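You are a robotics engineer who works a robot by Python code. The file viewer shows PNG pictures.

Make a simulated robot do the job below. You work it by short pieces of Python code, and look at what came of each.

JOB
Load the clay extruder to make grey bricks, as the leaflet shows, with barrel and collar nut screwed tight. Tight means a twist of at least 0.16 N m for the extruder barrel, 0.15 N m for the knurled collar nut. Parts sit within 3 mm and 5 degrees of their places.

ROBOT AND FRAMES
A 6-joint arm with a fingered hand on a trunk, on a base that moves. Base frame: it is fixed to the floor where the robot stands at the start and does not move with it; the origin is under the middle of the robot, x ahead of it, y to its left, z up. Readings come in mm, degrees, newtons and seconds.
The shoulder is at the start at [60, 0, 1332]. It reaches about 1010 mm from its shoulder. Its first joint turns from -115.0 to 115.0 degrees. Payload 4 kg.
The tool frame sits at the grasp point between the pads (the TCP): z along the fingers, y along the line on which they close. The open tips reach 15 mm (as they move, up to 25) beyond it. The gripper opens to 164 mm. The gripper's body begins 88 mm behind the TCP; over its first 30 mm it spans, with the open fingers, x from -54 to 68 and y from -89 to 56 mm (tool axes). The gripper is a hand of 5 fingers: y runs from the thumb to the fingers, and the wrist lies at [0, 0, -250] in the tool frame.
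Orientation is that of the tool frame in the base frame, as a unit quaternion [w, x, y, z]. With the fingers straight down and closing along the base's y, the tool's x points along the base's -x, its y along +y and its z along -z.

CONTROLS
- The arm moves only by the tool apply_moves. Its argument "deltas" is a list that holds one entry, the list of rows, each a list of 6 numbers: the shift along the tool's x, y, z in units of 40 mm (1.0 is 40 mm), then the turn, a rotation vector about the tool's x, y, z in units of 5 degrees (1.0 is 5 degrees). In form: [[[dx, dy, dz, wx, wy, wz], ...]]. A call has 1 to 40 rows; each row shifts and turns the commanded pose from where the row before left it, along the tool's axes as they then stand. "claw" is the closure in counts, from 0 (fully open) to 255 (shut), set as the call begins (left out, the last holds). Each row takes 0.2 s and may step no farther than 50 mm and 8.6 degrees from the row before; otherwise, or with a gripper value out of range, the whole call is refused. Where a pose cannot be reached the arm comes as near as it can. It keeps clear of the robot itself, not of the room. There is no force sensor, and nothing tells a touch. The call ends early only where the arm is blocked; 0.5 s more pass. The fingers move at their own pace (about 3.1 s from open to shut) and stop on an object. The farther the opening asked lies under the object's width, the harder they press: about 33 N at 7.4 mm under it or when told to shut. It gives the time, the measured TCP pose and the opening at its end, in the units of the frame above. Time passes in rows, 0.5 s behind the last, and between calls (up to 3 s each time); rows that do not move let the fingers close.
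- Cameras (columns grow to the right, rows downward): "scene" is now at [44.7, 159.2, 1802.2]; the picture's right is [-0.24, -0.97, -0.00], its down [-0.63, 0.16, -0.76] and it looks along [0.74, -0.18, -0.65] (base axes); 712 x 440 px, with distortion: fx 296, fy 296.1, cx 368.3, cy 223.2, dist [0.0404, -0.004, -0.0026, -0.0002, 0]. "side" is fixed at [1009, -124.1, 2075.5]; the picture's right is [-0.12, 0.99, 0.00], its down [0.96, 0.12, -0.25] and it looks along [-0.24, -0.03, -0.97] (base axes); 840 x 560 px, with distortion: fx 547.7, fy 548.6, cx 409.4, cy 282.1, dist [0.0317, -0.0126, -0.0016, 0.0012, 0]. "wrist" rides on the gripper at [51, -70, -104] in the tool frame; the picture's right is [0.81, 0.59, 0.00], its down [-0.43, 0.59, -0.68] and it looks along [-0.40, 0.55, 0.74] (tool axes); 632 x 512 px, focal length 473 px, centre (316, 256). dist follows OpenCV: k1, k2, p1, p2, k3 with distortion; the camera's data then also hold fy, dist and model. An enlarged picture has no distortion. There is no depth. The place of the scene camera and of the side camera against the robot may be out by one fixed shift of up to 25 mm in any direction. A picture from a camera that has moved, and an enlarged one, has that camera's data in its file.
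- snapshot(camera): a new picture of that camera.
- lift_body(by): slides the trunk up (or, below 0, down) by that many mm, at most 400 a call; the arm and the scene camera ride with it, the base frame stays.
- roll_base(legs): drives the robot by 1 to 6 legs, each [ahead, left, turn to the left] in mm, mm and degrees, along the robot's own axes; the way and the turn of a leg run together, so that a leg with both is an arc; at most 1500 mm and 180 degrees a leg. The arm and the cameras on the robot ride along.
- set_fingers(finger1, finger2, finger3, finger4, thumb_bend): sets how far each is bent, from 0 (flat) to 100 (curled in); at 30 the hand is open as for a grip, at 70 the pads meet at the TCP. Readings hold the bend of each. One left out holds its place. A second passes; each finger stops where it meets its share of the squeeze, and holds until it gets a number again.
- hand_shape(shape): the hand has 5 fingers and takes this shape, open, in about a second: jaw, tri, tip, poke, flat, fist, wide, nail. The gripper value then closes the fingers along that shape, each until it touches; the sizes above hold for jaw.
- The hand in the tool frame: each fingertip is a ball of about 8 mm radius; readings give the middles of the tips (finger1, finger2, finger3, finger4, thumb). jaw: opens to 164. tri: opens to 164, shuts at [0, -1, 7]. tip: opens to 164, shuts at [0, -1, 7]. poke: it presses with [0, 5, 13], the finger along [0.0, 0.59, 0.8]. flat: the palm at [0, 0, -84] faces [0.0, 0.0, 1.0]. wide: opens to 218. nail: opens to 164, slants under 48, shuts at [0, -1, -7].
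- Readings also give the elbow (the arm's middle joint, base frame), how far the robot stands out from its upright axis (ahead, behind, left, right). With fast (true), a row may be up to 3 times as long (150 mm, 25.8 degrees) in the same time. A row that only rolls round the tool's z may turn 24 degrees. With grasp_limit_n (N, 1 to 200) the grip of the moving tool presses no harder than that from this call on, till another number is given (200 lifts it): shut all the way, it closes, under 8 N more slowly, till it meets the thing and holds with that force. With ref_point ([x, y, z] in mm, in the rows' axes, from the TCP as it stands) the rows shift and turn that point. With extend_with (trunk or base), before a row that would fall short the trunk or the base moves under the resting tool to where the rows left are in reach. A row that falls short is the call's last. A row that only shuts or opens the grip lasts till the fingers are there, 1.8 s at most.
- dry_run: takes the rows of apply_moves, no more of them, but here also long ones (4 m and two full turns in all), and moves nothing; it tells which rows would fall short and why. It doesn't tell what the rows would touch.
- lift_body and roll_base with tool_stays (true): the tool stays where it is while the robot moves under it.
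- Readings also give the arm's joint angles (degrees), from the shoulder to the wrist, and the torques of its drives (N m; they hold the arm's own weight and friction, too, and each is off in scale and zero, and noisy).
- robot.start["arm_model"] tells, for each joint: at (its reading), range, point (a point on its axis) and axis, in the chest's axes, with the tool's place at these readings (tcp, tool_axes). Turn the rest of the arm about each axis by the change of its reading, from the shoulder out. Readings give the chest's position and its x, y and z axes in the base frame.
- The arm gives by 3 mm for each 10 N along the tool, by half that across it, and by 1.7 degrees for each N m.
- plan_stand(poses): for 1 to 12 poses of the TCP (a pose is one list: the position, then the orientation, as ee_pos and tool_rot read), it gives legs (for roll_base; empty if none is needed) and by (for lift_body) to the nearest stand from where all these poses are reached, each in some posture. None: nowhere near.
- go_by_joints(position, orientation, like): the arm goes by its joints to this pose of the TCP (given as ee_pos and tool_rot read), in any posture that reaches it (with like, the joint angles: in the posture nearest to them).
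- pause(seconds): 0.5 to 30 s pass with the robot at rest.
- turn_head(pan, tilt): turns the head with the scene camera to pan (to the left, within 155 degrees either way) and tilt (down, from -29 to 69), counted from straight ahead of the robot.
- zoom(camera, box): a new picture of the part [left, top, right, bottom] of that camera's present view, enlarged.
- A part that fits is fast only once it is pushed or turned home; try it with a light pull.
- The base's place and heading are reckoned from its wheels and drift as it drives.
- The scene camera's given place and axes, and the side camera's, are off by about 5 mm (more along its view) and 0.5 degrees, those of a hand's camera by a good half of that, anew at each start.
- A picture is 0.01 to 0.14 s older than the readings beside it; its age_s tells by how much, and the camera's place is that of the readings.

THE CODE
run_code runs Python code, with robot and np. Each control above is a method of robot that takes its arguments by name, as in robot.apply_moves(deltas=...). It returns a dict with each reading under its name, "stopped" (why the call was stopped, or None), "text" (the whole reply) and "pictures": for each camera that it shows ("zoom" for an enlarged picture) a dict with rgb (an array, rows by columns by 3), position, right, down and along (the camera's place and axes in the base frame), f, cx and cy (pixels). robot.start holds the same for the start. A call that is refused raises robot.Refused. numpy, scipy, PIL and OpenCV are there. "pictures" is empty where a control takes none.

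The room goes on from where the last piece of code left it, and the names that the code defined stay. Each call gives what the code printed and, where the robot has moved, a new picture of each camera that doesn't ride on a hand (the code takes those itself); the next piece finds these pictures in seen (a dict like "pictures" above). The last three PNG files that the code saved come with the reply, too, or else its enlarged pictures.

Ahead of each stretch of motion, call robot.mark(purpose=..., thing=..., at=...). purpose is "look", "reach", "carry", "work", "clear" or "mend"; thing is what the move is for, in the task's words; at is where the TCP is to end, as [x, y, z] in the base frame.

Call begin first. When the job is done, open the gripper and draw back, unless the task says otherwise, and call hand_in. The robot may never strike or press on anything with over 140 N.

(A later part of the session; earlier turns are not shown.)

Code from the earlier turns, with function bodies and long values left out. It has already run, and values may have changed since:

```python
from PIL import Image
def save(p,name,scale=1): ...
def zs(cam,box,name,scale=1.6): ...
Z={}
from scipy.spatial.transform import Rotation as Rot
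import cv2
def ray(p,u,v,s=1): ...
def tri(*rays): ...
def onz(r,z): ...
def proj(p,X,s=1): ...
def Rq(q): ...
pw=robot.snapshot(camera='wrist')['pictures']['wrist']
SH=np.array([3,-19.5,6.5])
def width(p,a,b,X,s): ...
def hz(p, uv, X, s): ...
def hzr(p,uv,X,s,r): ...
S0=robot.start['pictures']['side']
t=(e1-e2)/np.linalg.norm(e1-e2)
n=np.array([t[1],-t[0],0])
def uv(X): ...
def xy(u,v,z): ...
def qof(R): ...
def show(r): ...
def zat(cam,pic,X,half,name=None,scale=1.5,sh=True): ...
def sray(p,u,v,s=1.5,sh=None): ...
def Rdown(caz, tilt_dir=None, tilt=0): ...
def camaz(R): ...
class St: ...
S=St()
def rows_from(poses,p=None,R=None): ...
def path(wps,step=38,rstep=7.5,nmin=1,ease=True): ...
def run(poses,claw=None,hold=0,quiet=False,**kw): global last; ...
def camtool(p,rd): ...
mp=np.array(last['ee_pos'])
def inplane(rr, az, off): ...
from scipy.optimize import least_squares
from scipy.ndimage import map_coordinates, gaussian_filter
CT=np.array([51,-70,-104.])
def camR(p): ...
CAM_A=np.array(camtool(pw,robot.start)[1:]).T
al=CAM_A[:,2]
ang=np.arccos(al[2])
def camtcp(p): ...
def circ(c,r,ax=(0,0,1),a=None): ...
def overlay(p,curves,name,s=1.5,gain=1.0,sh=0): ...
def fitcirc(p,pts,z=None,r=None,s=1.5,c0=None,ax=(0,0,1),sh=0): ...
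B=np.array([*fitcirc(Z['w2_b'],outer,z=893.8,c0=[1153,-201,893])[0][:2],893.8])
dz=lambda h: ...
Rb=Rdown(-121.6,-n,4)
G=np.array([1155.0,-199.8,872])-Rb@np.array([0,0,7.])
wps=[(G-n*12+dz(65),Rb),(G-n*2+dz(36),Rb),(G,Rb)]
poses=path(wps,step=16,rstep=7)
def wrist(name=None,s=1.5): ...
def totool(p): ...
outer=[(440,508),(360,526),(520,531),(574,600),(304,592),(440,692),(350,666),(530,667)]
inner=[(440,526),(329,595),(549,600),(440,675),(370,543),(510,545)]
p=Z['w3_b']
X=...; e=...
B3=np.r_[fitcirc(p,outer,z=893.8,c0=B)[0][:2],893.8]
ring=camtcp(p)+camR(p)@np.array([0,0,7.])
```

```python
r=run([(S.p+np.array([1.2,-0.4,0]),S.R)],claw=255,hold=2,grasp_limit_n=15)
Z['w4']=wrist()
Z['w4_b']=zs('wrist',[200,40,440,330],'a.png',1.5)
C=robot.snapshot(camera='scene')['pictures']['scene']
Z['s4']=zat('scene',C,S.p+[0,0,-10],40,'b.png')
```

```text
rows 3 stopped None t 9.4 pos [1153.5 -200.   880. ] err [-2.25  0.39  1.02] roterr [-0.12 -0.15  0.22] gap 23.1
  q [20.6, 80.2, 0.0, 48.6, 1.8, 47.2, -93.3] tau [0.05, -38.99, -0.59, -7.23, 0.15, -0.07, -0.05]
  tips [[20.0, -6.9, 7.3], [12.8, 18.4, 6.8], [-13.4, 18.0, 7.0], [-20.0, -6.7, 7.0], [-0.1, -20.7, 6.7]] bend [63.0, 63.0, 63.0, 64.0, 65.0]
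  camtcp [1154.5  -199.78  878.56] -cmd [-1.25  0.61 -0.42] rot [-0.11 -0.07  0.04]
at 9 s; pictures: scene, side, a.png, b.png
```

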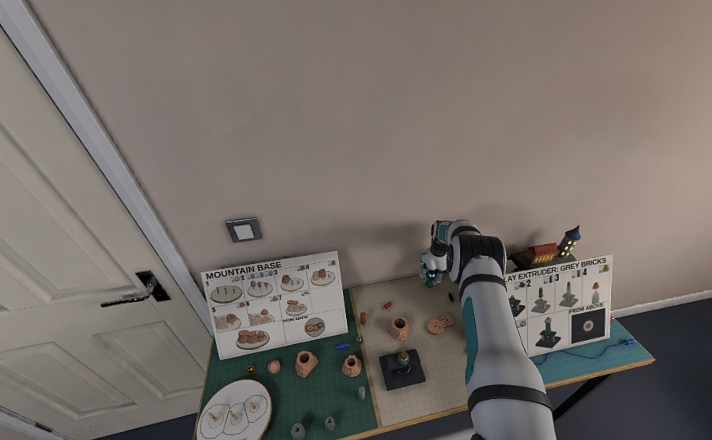

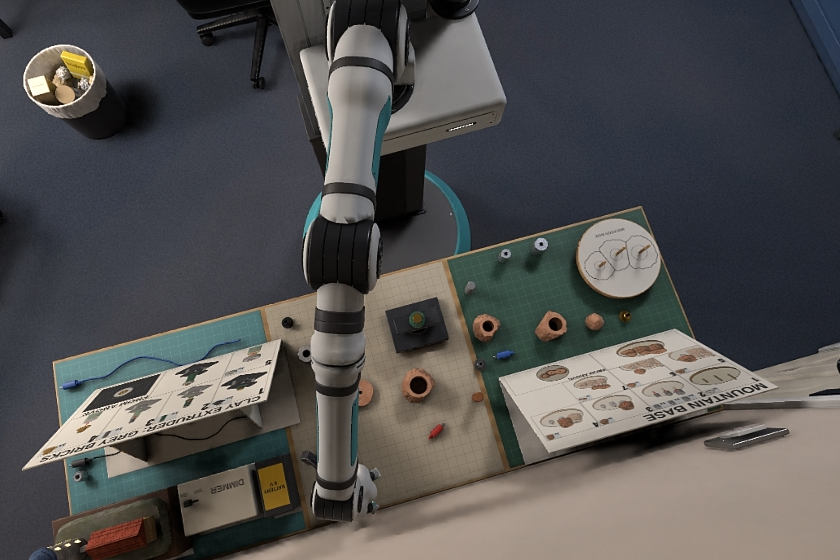

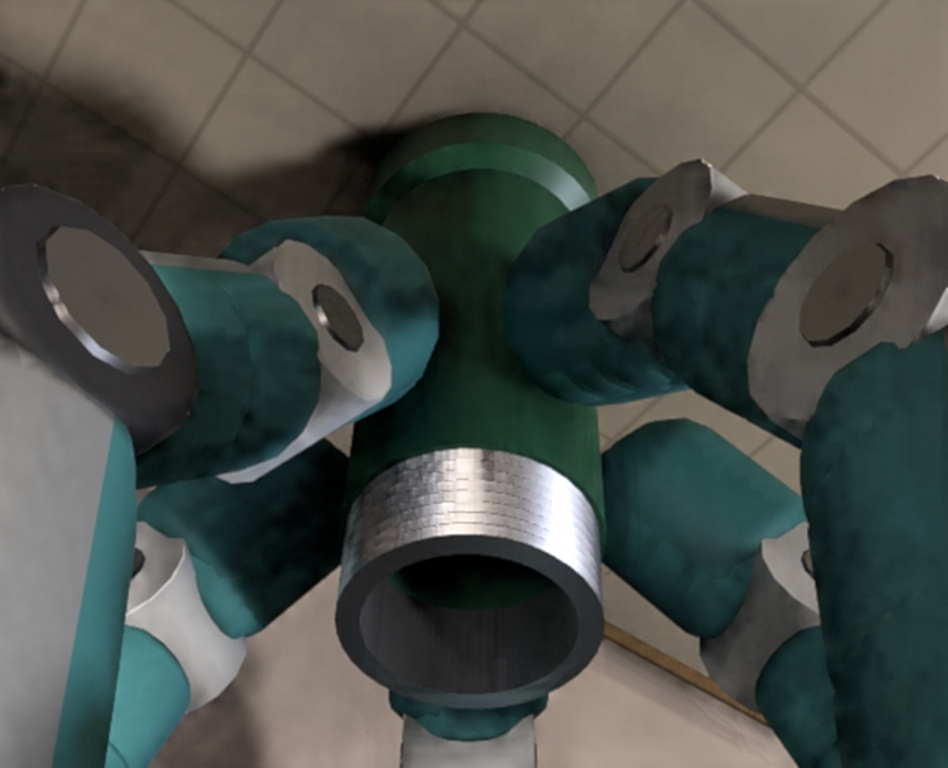

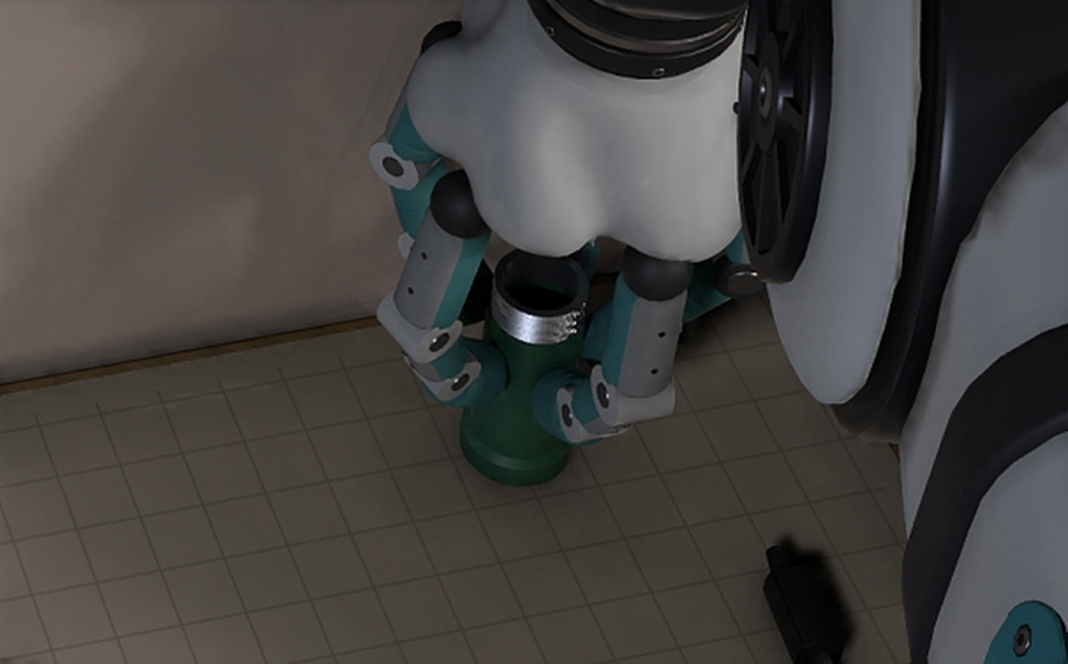

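```python
def arc(c,r,ax,cam,a0,a1,N=25):
    # arc of a circle; angle 0 faces the camera
    ax=np.array(ax,float)/np.linalg.norm(ax); v=cam-c; e1=v-(v@ax)*ax; e1/=np.linalg.norm(e1); e2=np.cross(ax,e1)
    a=np.radians(np.linspace(a0,a1,N)); return c+r*(np.outer(np.cos(a),e1)+np.outer(np.sin(a),e2))
def sil(c,r,ax,cam,h0,h1,side,N=12):
    ax=np.array(ax,float)/np.linalg.norm(ax); v=cam-c; e1=v-(v@ax)*ax; D=np.linalg.norm(e1); e1/=D; e2=np.cross(ax,e1)
    a=np.arccos(r/D)*side; return c+r*(np.cos(a)*e1+np.sin(a)*e2)+np.outer(np.linspace(h0,h1,N),ax)
def snap(p,curve,win,sig=1.0):
    if ('_g',sig) not in p: p[('_g',sig)]=gaussian_filter(np.sqrt(np.asarray(p['rgb']).astype(float)+4),(sig,sig,0))
    im=p[('_g',sig)]; q=proj(p,curve); tg=np.gradient(q,axis=0); nn=np.c_[-tg[:,1],tg[:,0]]; nn/=np.linalg.norm(nn,axis=1)[:,None]
    ss=np.arange(-win,win+.01,.25); g=0
    tn=np.c_[nn[:,1],-nn[:,0]]
    for ch in range(3):
        v=0
        for k in(-2,-1,0,1,2):
            P=q[:,None,:]+ss[None,:,None]*nn[:,None,:]+k*tn[:,None,:]
            v=v+map_coordinates(im[:,:,ch],[P[...,1],P[...,0]],order=1,mode='nearest')
        g=g+np.gradient(v,axis=1)**2
    g=np.sqrt(g); i=g.argmax(1); ok=(i>0)&(i<len(ss)-1)&(q[:,0]>2)&(q[:,1]>2)&(q[:,0]<im.shape[1]-3)&(q[:,1]<im.shape[0]-3)
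    return q+ss[i][:,None]*nn,nn,ok
def efit(views,x0,wins=(7,4,3),prior=None,verbose=True):
    # views: list of (picture, function x -> list of curves)
    x=np.array(x0,float)
    for w in wins:
        obs=[[snap(p,c,w) for c in f(x)] for p,f in views]
        def res(y):
            out=[]
            for (p,f),ob in zip(views,obs):
                for c,(e,nn,ok) in zip(f(y),ob): out.append((((proj(p,c)-e)*nn).sum(1))[ok])
            if prior: out.append(np.array(prior(y)))
            return np.concatenate(out)
        o=least_squares(res,x,loss='soft_l1',f_scale=.5); x=o.x
    if verbose:
        print('fit',x,'med px',np.round(np.median(abs(o.fun)),2))
        try: print(' sd',np.sqrt(np.diag(np.linalg.inv(o.jac.T@o.jac)))*.7)
        except: pass
    return x
def barrel_curves(c,ax,cam,d,full=True,ar=(-180,180),foot=55):
    ax=np.array(ax,float)/np.linalg.norm(ax)  # up along the barrel; c is the top's centre
    ro,ri,ht,hf,H,hc=d
    cs=[arc(c,ro,ax,cam,*ar,N=40),arc(c,ri,ax,cam,*ar,N=40),arc(c-ax*ht,ro,ax,cam,-50,50),arc(c-ax*hf,17,ax,cam,-foot,foot),arc(c-ax*H,17,ax,cam,-foot,foot),arc(c-ax*hc,14.1,ax,cam,-45,45)]
    return cs
p2,p3,p4=Z['w2_b'],Z['w3_b'],Z['w4_b']
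up=np.array([0,0,1.])
x0=[1155.1,-199.5,893.8,1155.2,-198.2,891.5,13.5,10.9,12,67.5,75,64]
v=[(p2,lambda x:barrel_curves(x[0:3],up,p2['position'],x[6:])),(p3,lambda x:barrel_curves(x[3:6],up,p3['position'],x[6:]))]
x=efit(v,x0,wins=(8,5,3))
BD=x[6:].copy()
overlay(p2,v[0][1](x),'a.png',gain=1.8); overlay(p3,v[1][1](x),'b.png',gain=1.8)
def ax2(a,b,sg=1): return np.array([a/57.3,b/57.3,sg])
f4=lambda y:barrel_curves(y[:3],ax2(y[3],y[4]),p4['position'],BD)
c0=np.r_[fitcirc(p4,[(470,536),(336,620),(605,628),(470,708),(380,559),(560,562)],r=BD[0],c0=B)[0]]
y=efit([(p4,f4)],[*c0,-3.2,-1.0],wins=(10,6,3))
overlay(p4,f4(y),'c.png',gain=1.8)
R4=camR(p4);P4=camtcp(p4); a=ax2(y[3],y[4]); a/=np.linalg.norm(a)
print('in tool: top',R4.T@(y[:3]-P4),'axis deg',R4.T@a*57.3,'bottom',R4.T@(y[:3]-a*BD[4]-P4))
```

```text
fit [1154.85 -200.12  894.45 1154.37 -199.32  892.73   13.66   11.04   12.14   66.32   74.14   65.36] med px 0.25
 sd [0.17 0.37 0.76 0.25 0.36 0.4  0.06 0.05 0.07 0.51 0.55 0.46]
fit [1154.75 -196.65  893.91   -4.43   -1.35] med px 1.42
 sd [0.12 0.18 0.2  0.1  0.12]
in tool: top [ -1.53   3.39 -15.21] axis deg [  0.64   0.12 -57.3 ] bottom [-2.36  3.23 58.92]
at 9 s; pictures: a.png, b.png, c.png
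```

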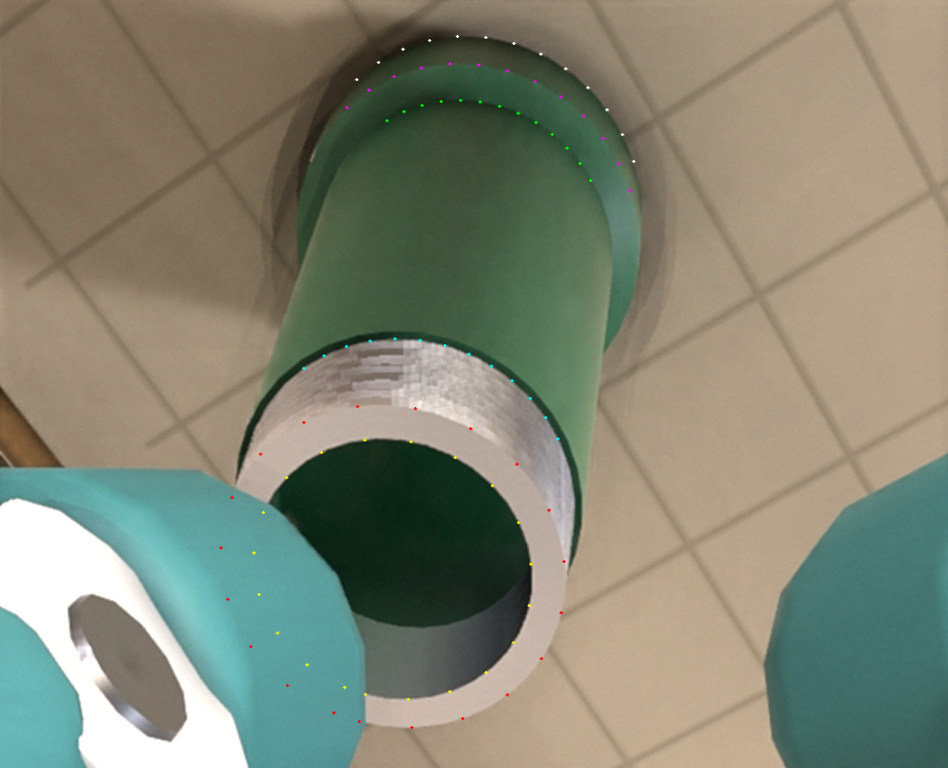

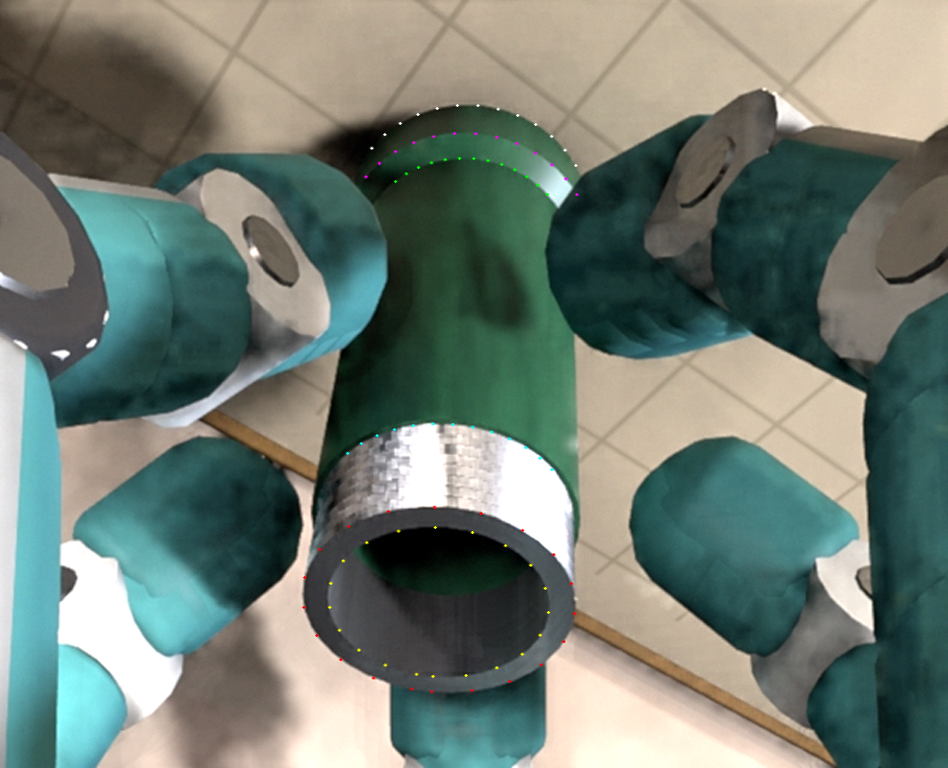

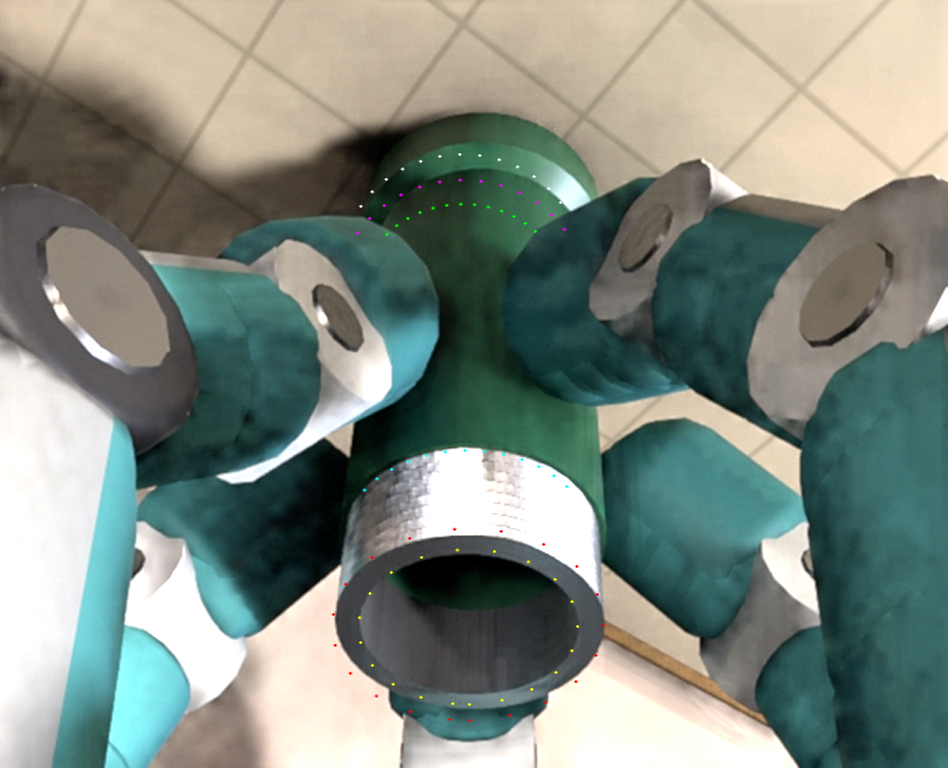

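```python
def mfit(items,x0,s=1.5,prior=None):
    # items: (picture, function, {curve index: [pixels]})
    def res(y):
        out=[]
        for p,f,d in items:
            cs=f(y)
            for i,pts in d.items():
                q=proj(p,cs[i],s)
                for pt in pts:
                    pt=np.array(pt,float); a=q[:-1]; b=q[1:]; tt=np.clip(((pt-a)*(b-a)).sum(1)/((b-a)**2).sum(1),0,1)
                    dd=pt-(a+tt[:,None]*(b-a)); j=np.linalg.norm(dd,axis=1).argmin(); tg=(b-a)[j]; out.append((tg[0]*dd[j][1]-tg[1]*dd[j][0])/np.linalg.norm(tg))
        if prior: out+=list(prior(y))
        return np.array(out)
    o=least_squares(res,x0); print('mfit',o.x,'rms',np.round(np.std(o.fun),2)); return o.x
y=mfit([(p4,f4,{0:[(470,536),(336,620),(605,628),(470,708)],1:[(470,555),(360,622),(580,625),(470,692)],2:[(470,448)],3:[(480,142),(400,172),(565,178)],4:[(485,113),(400,142),(570,146)]})],[1154.4,-199,892.7,0,0])
y=efit([(p4,f4)],y,wins=(4,3))
overlay(p4,f4(y),'c.png',gain=1.8)
a=ax2(y[3],y[4]); a/=np.linalg.norm(a)
print('in tool: top',R4.T@(y[:3]-P4),'axis deg',R4.T@a*57.3,'bottom',R4.T@(y[:3]-a*BD[4]-P4))
BT=R4.T@(y[:3]-P4); BA=R4.T@a
```

```text
mfit [1154.94 -195.94  892.91   -0.04    1.92] rms 1.57
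fit [1154.94 -196.19  893.1     0.12    1.92] med px 0.25
 sd [0.05 0.07 0.09 0.04 0.05]
in tool: top [ -1.69   3.82 -14.39] axis deg [ -4.13   3.02 -57.07] bottom [ 3.65 -0.08 59.46]
at 9 s; pictures: c.png
```

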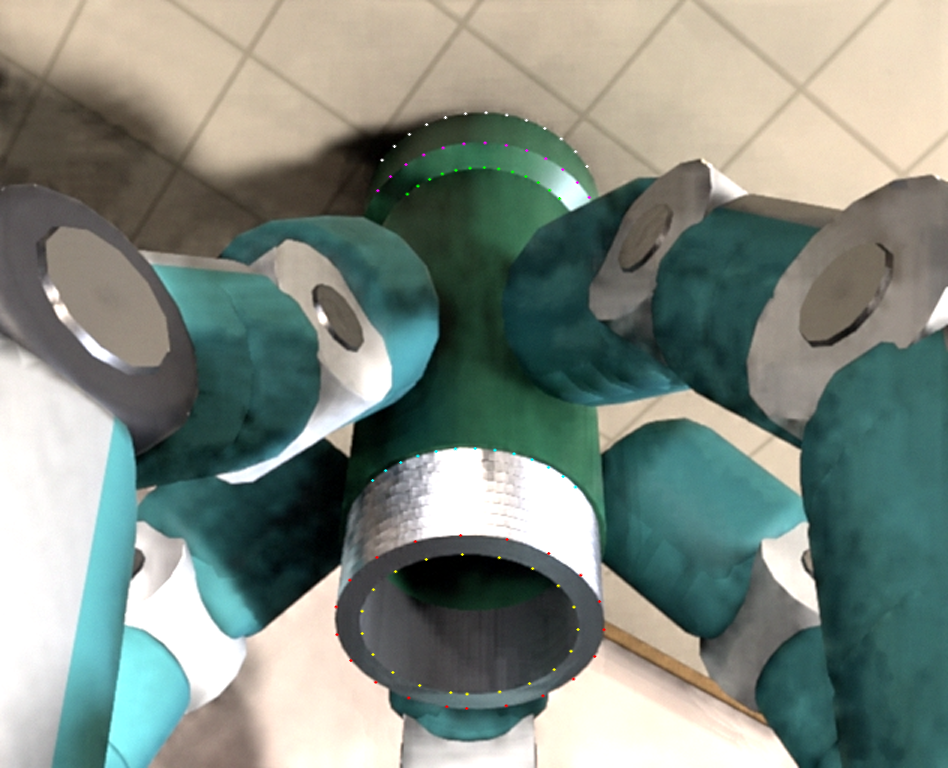

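```python
def Ralign(caz,ax_tool):
    R=Rdown(caz); a=R@ax_tool; w=np.cross(a,up); s_=np.linalg.norm(w)
    return Rot.from_rotvec(w/s_*np.arcsin(s_)).as_matrix()@R if s_>1e-9 else R
BB=BT-BA*BD[4]
PIS=np.array([795.5,-113.5,923.])
Rh=Ralign(-112,BA)
H=PIS+dz(45)-Rh@BB
wps=[(S.p+dz(22)-n*5,S.R),(S.p+dz(95)-n*60+t*35,S.R),(H+n*70-t*50+dz(5),Rh),(H,Rh)]
poses=path(wps,step=36)
for q,Q in poses: print(uv(q),uv(q+Q@BB))
robot.mark(purpose='carry',thing='extruder barrel',at=[float(v) for v in (PIS+dz(-7)-Rh@BB)])
r=run(poses)
Z['w5']=wrist('a.png')
Z['w5_b']=zs('wrist',[200,10,440,330],'b.png',1.5)
Z['w5_p']=zs('wrist',[255,20,375,120],'c.png',1.5)
```

```text
[ 988.53 -625.51  897.41] [ 989.18 -624.47  837.85]
[ 973.81 -617.47  929.97] [ 974.46 -616.42  870.41]
[ 950.76 -602.42  958.83] [ 951.42 -601.37  899.27]
[ 926.28 -585.97  977.94] [ 926.96 -584.84  918.38]
[ 900.54 -567.5   992.73] [ 901.31 -566.06  933.19]
[ 872.69 -546.38 1006.16] [ 873.55 -544.63  946.62]
[ 843.4  -523.58 1017.52] [ 844.33 -521.52  958.  ]
[ 813.33 -500.09 1026.13] [ 814.32 -497.71  966.62]
[ 783.12 -476.87 1031.29] [ 784.16 -474.18  971.79]
[ 753.38 -454.84 1032.45] [ 754.46 -451.91  972.96]
[ 723.36 -433.28 1031.36] [ 724.44 -430.35  971.87]
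[ 702.06 -418.2  1029.18] [ 703.14 -415.26  969.69]
[ 691.35 -410.66 1027.49] [ 692.43 -407.72  968.  ]
rows 13 stopped None t 13.1 pos [ 794.6 -113.9 1028.5] err [-1.02  2.72  1.01] roterr [-0.39 -0.2  -0.19] gap 21.9
  q [5.6, 22.8, 0.0, 136.5, 8.9, 16.4, -94.9] tau [0.47, -21.39, -0.25, -3.79, 0.1, -0.13, -0.06]
  tips [[18.1, -5.8, 6.8], [12.6, 16.6, 6.3], [-12.4, 16.5, 6.7], [-18.2, -6.2, 6.3], [-0.2, -17.8, 7.2]] bend [65.0, 64.0, 64.0, 65.0, 65.0]
  camtcp [ 793.53 -114.7  1028.76] -cmd [-2.09  1.92  1.27] rot [-0.45 -0.09 -0.19]
at 13 s; pictures: scene, side, a.png, b.png, c.png
```

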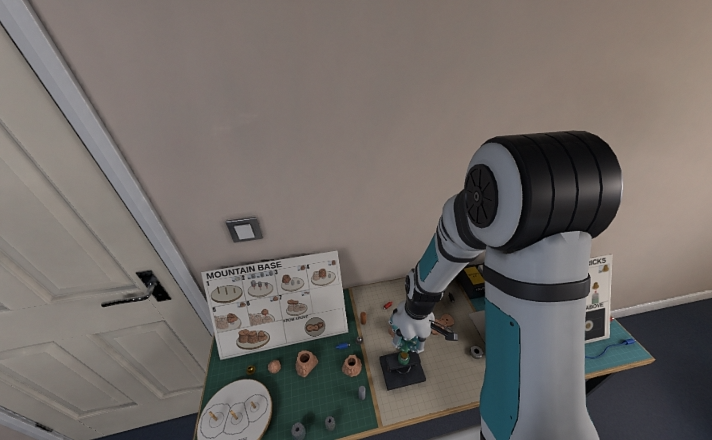

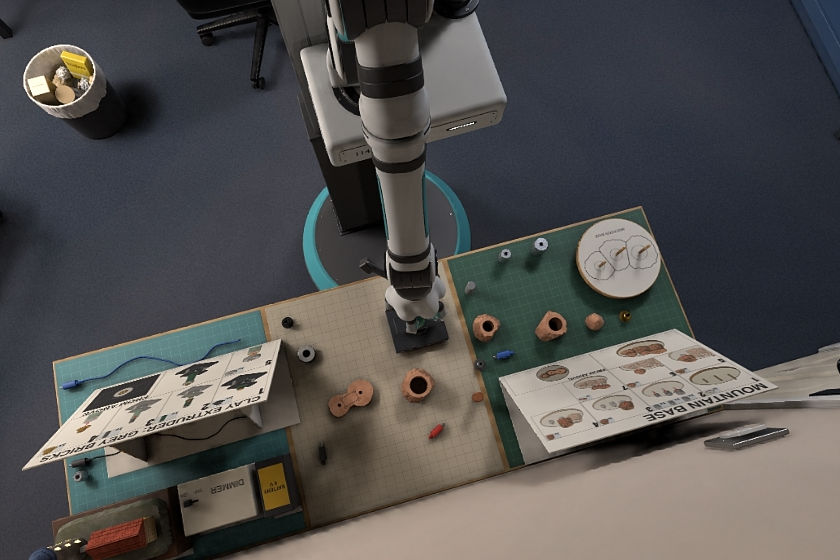

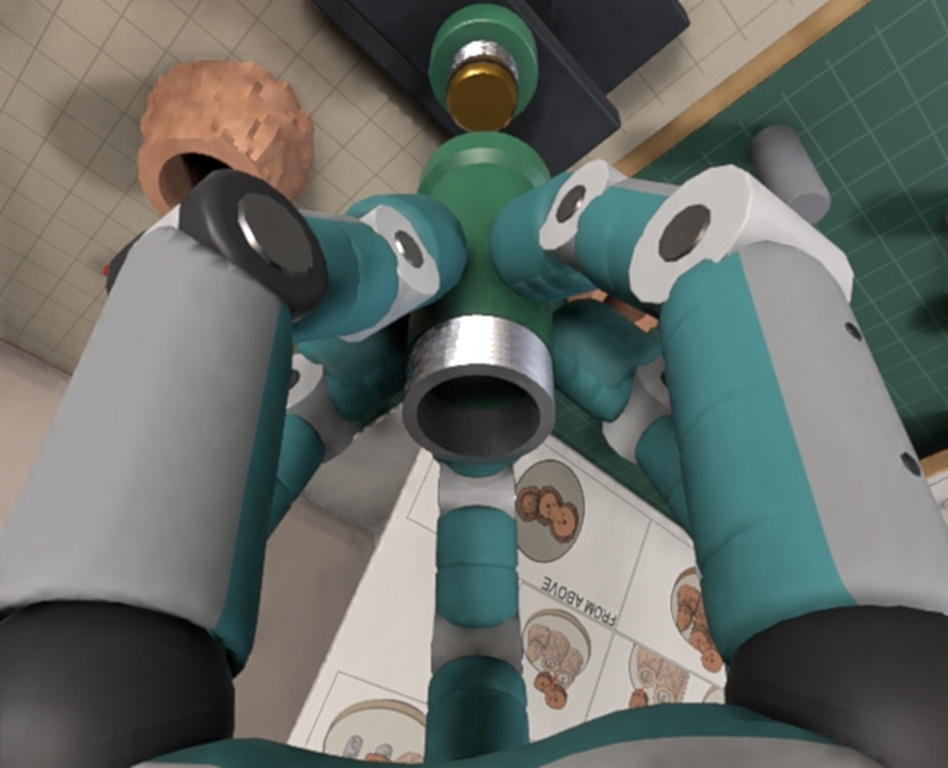

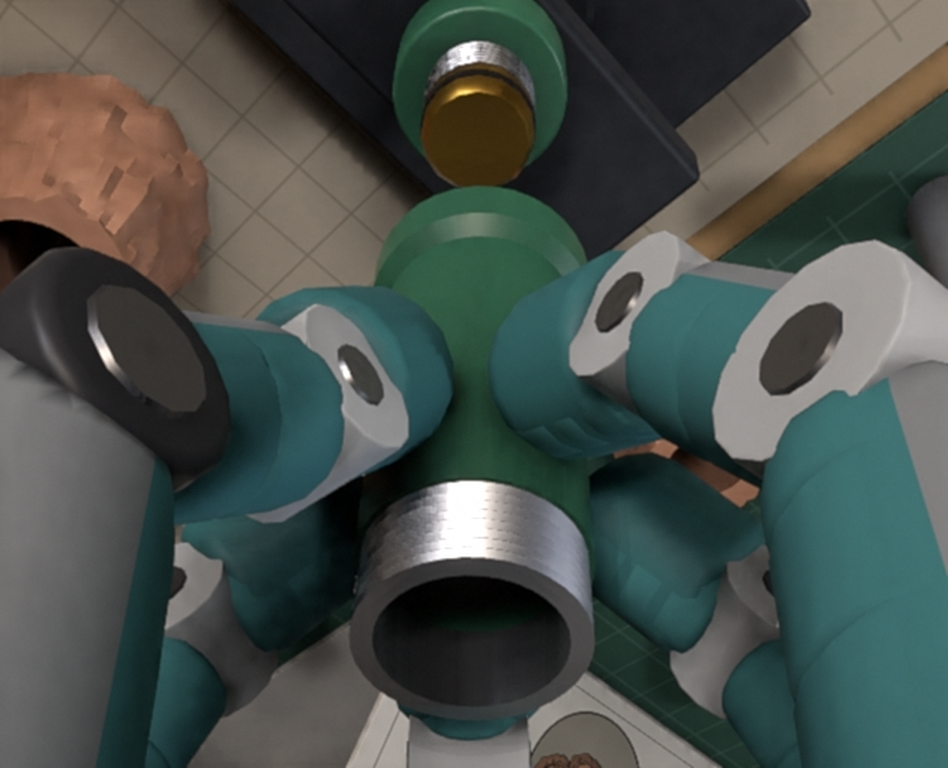

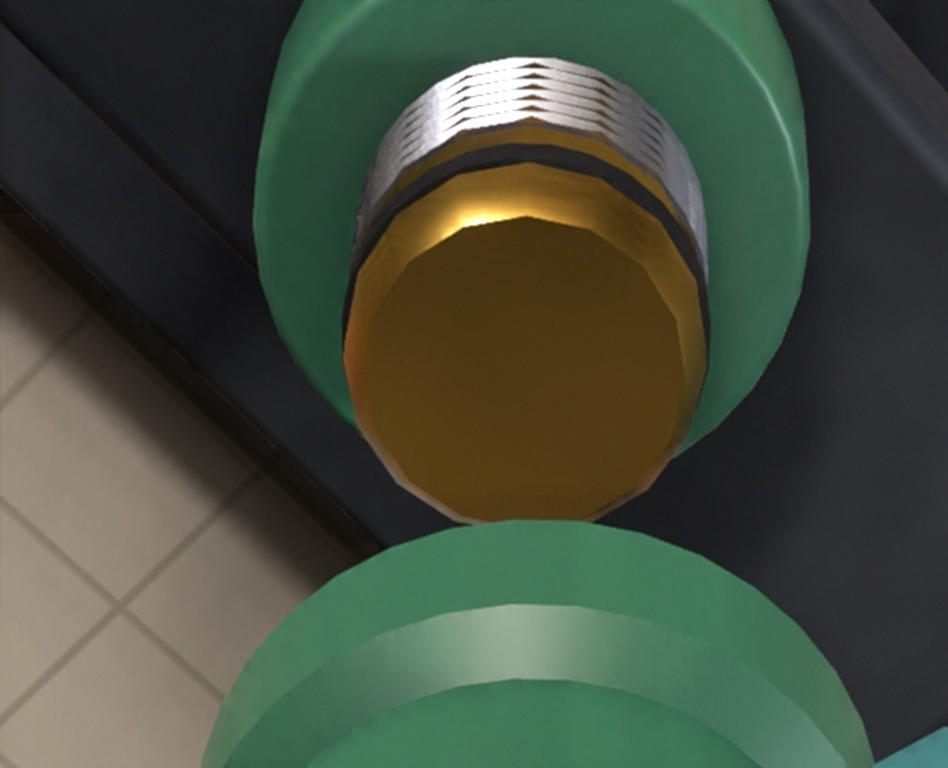

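```python
p5=Z['w5_b']; R5=camR(p5);P5=camtcp(p5)
f5=lambda y:barrel_curves(y[:3],ax2(y[3],y[4]),p5['position'],BD)
y=mfit([(p5,f5,{0:[(472,558),(350,635),(594,640),(472,720)],1:[(472,575),(373,636),(570,640),(472,705)],2:[(472,481)],3:[(480,212),(405,240),(560,243)],4:[(480,186),(405,215),(560,217)]})],[*(P5+R5@BT),0,0])
y=efit([(p5,f5)],y,wins=(4,3)); overlay(p5,f5(y),'a.png')
a=ax2(y[3],y[4]); a/=np.linalg.norm(a)
BT=R5.T@(y[:3]-P5); BA=R5.T@a; BB=BT-BA*BD[4]; print('in tool: top',BT,'axis',BA*57.3,'bottom',BB,'world bottom',P5+R5@BB)
def stand_curves(c,cam,d,ax=up):
    rp,rb,hb,hbb,rt=d
    return [arc(c,rp,ax,cam,-180,180,N=40),arc(c-ax*hb,rt,ax,cam,-60,60),arc(c-ax*hbb,rb,ax,cam,-70,70),arc(c-ax*(hb+.6),rb,ax,cam,100,125,N=8),arc(c-ax*(hb+.6),rb,ax,cam,-125,-100,N=8)]
pa=Z['w1_pis']; pb=Z['w5_p']
Z['w5_q']=zs('wrist',[250,0,380,105],'c.png',1.5); pb=Z['w5_q']
fa=lambda x:stand_curves(x[:3],pa['position'],x[6:]); fb=lambda x:stand_curves(x[3:6],pb['position'],x[6:])
overlay(pb,fb(np.r_[PIS,PIS,9.3,17,16,28,10.8]),'c.png')
C=robot.snapshot(camera='scene')['pictures']['scene']
Z['s5']=zat('scene',C,PIS+[0,0,25],35,'b.png')
```

```text
mfit [ 793.14 -111.38 1043.88   -0.81   -0.94] rms 0.62
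fit [ 793.14 -111.55 1044.04   -0.75   -0.98] med px 0.24
 sd [0.04 0.08 0.08 0.04 0.05]
in tool: top [ -1.46   3.83 -15.06] axis [ -3.15   1.79 -57.19] bottom [ 2.61  1.51 58.94] world bottom [ 794.12 -110.29  969.91]
at 13 s; pictures: a.png, c.png, b.png
```

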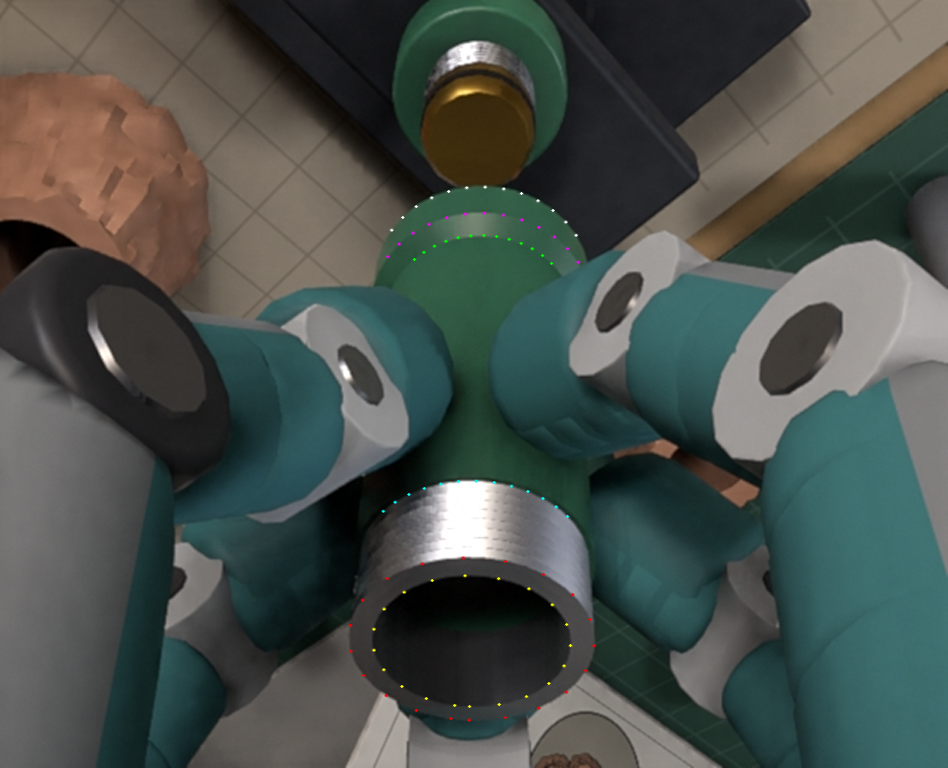

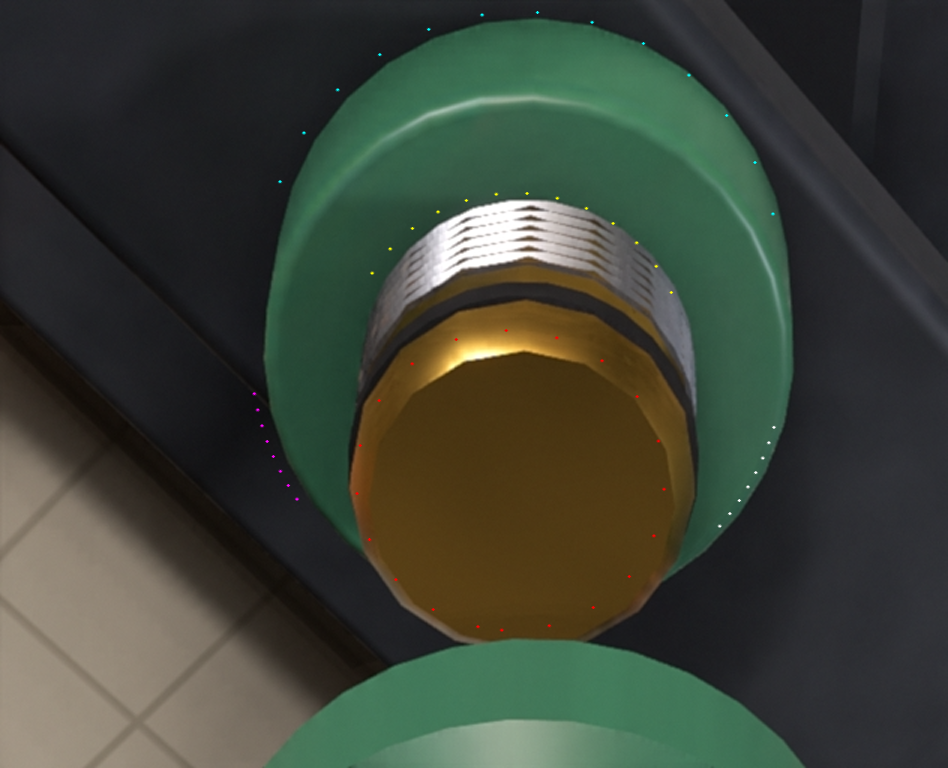

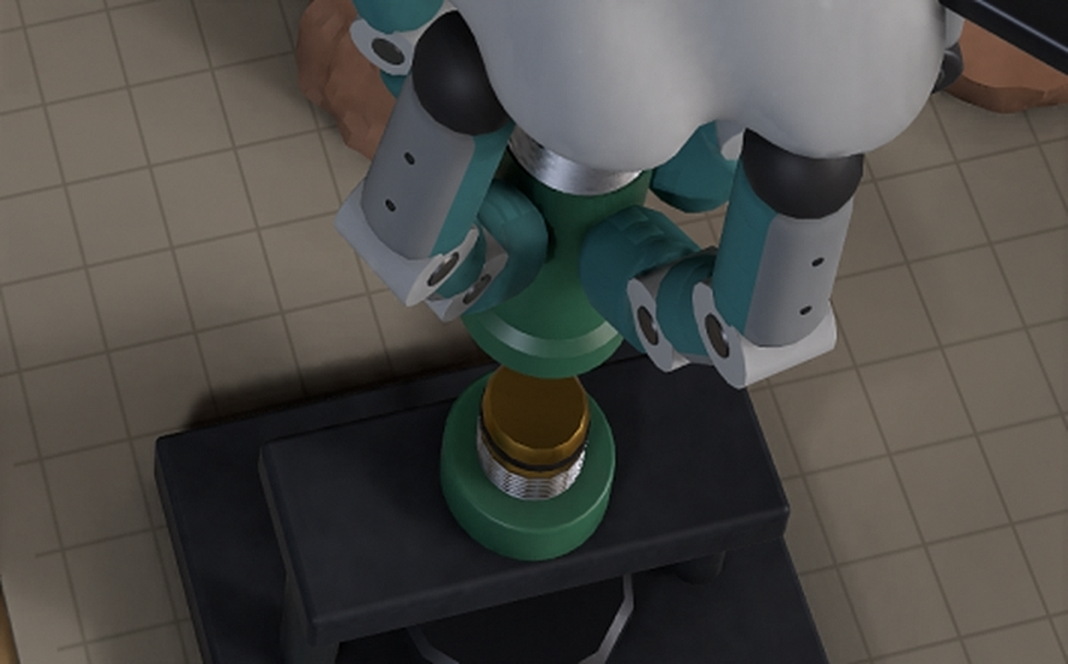

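```python
def stand_curves(c,cam,d,ax=up,far=True):
    rp,hb,hbb,rt=d; rb=17
    cs=[arc(c,rp,ax,cam,-130,130,N=40) ,arc(c-ax*hb,rt,ax,cam,-60,60),arc(c-ax*hbb,rb,ax,cam,-70,70),arc(c-ax*(hb+.7),rb,ax,cam,90,120,N=10),arc(c-ax*(hb+.7),rb,ax,cam,-120,-90,N=10)]
    return cs
fa=lambda x:stand_curves(x[:3],pa['position'],x[6:]); fb=lambda x:stand_curves(x[3:6],pb['position'],x[6:])
x=mfit([(pa,fa,{0:[(490,442),(366,520),(606,495)],1:[(450,243),(360,275),(540,262)],2:[(440,74),(300,115),(570,105)],3:[(655,335)],4:[(243,385)]}),
        (pb,fb,{0:[(524,352),(370,490),(678,490)],1:[(530,199),(430,235),(630,235)],2:[(535,19),(380,70),(690,75)],3:[(788,420)],4:[(272,420)]})],np.r_[PIS,PIS,9.3,16,28,10.8])
x=efit([(pa,fa),(pb,fb)],x,wins=(5,4)); SD=x[6:].copy()
overlay(pa,fa(x),'a.png');overlay(pb,fb(x),'b.png')
PIS5=x[3:6].copy()
ps=Z['s5']
fs=lambda c:stand_curves(c,ps['position'],SD)
c=mfit([(ps,fs,{0:[(537,447),(491,400),(583,402)],1:[(530,499)],2:[(528,560),(470,530),(590,525)],3:[(614,440)],4:[(447,425)]})],PIS5+SH,prior=lambda c:[(c[2]-PIS5[2]-SH[2])*10])
c=efit([(ps,fs)],c,wins=(4,3),prior=lambda c:[(c[2]-PIS5[2]-SH[2])*30])
SHs=c-PIS5; print('scene shift here',SHs)
bc=barrel_curves(P5+R5@BT+SHs,R5@BA,ps['position'],BD)
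overlay(ps,fs(c)+bc[2:],'c.png',s=1.5,gain=1.5)
```

```text
mfit [ 666.49 1617.1  -345.13  897.28  119.11  351.37   33.7   172.87  247.16    0.  ] rms 58.95
fit [ 650.12 1824.95 -499.36  912.34  153.18  271.36   37.24  183.17  269.96    6.43] med px 1.42
 sd [ 1.73 22.49 16.56  2.    4.44 10.69  0.47  1.59  2.72  0.67]
mfit [1166.11 -162.56  277.75] rms 43.75
fit [1164.93 -162.45  277.86] med px 0.94
 sd [0.19 0.13 0.02]
scene shift here [ 252.59 -315.62    6.5 ]
at 13 s; pictures: a.png, b.png, c.png
```

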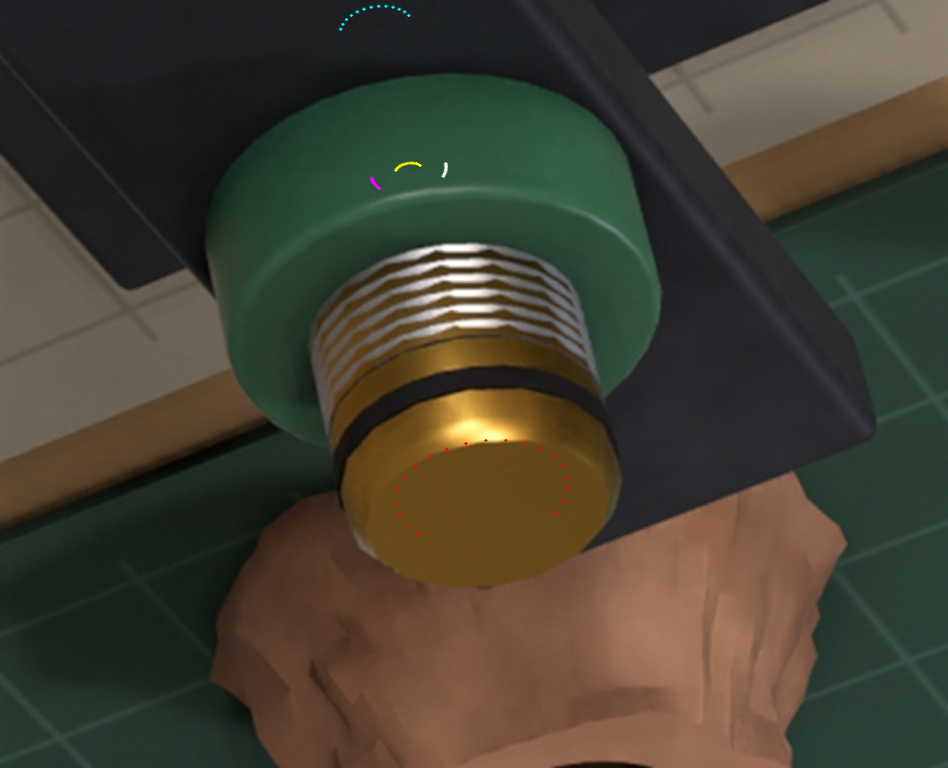

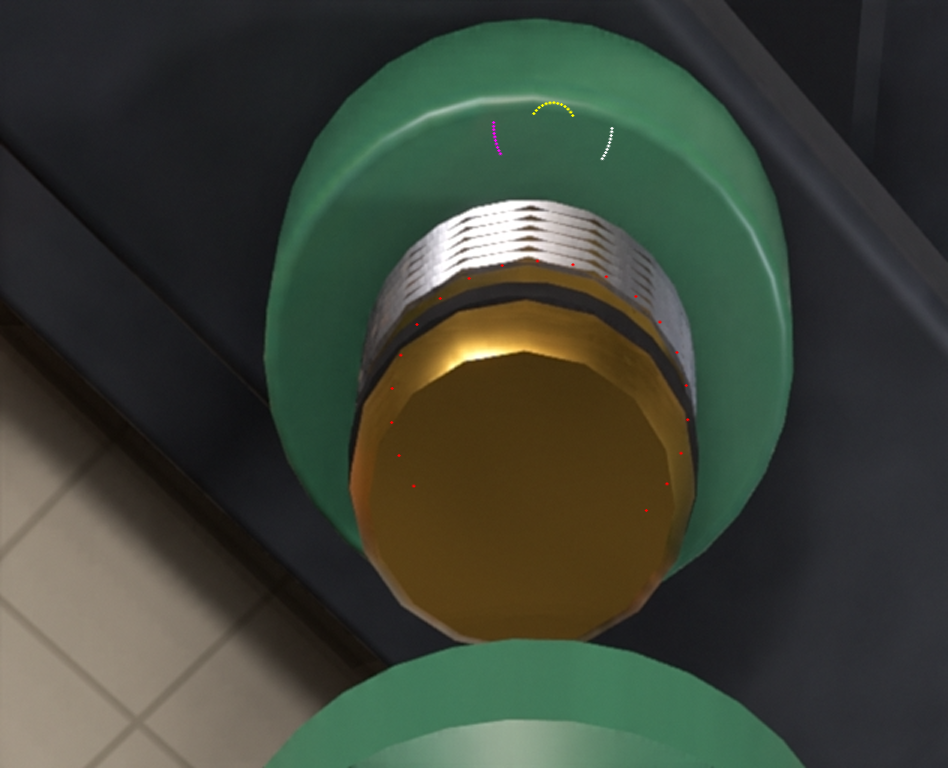

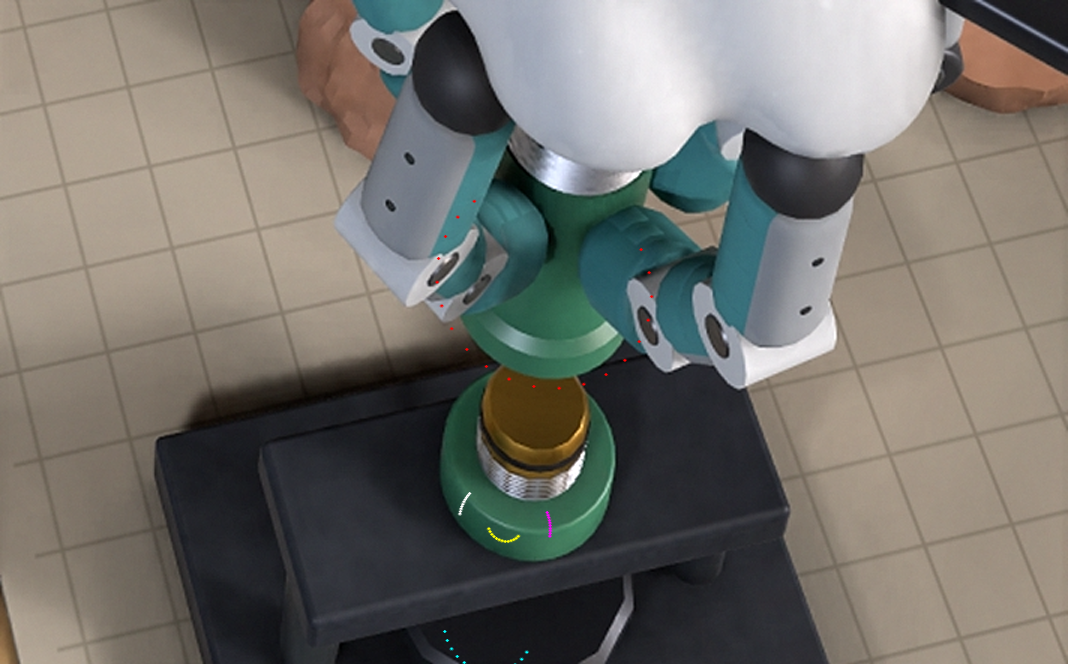

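```python
x=mfit([(pa,fa,{0:[(490,442),(366,520),(606,495)],1:[(450,243),(360,275),(540,262)],2:[(440,74),(300,115),(570,105)],4:[(655,335)],3:[(243,385)]}),
        (pb,fb,{0:[(524,352),(370,490),(678,490)],1:[(530,199),(430,235),(630,235)],2:[(535,19),(380,70),(690,75)],4:[(788,420)],3:[(272,420)]})],np.r_[PIS,PIS,9.3,16,28,10.8])
x=efit([(pa,fa),(pb,fb)],x,wins=(5,4)); SD=x[6:].copy()
overlay(pa,fa(x),'a.png');overlay(pb,fb(x),'b.png')
PIS5=x[3:6].copy()
c=mfit([(ps,fs,{0:[(537,447),(491,400),(583,402)],1:[(530,499)],2:[(528,560),(470,530),(590,525)],3:[(614,440)],4:[(447,425)]})],PIS5+SH,prior=lambda c:[(c[2]-PIS5[2]-SH[2])*10])
c=efit([(ps,fs)],c,wins=(3,2),prior=lambda c:[(c[2]-PIS5[2]-SH[2])*30])
SHs=c-PIS5; print('scene shift here',SHs)
bc=barrel_curves(P5+R5@BT+SHs,R5@BA,ps['position'],BD)
overlay(ps,fs(c)+bc[2:],'c.png',s=1.5,gain=1.5)
```

```text
mfit [ 795.06 -106.66  919.21  795.01 -112.5   924.28    9.31   18.12   30.25   10.74] rms 1.61
fit [ 795.   -105.56  918.43  795.57 -111.62  921.82    9.31   17.76   30.78   10.91] med px 0.53
 sd [0.07 0.86 0.63 0.04 0.1  0.24 0.03 0.07 0.11 0.04]
mfit [ 799.49 -134.47  928.31] rms 2.19
fit [ 798.99 -134.5   928.32] med px 0.38
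 sd [0.04 0.04 0.02]
scene shift here [  3.42 -22.87   6.5 ]
at 13 s; pictures: a.png, b.png, c.png
```

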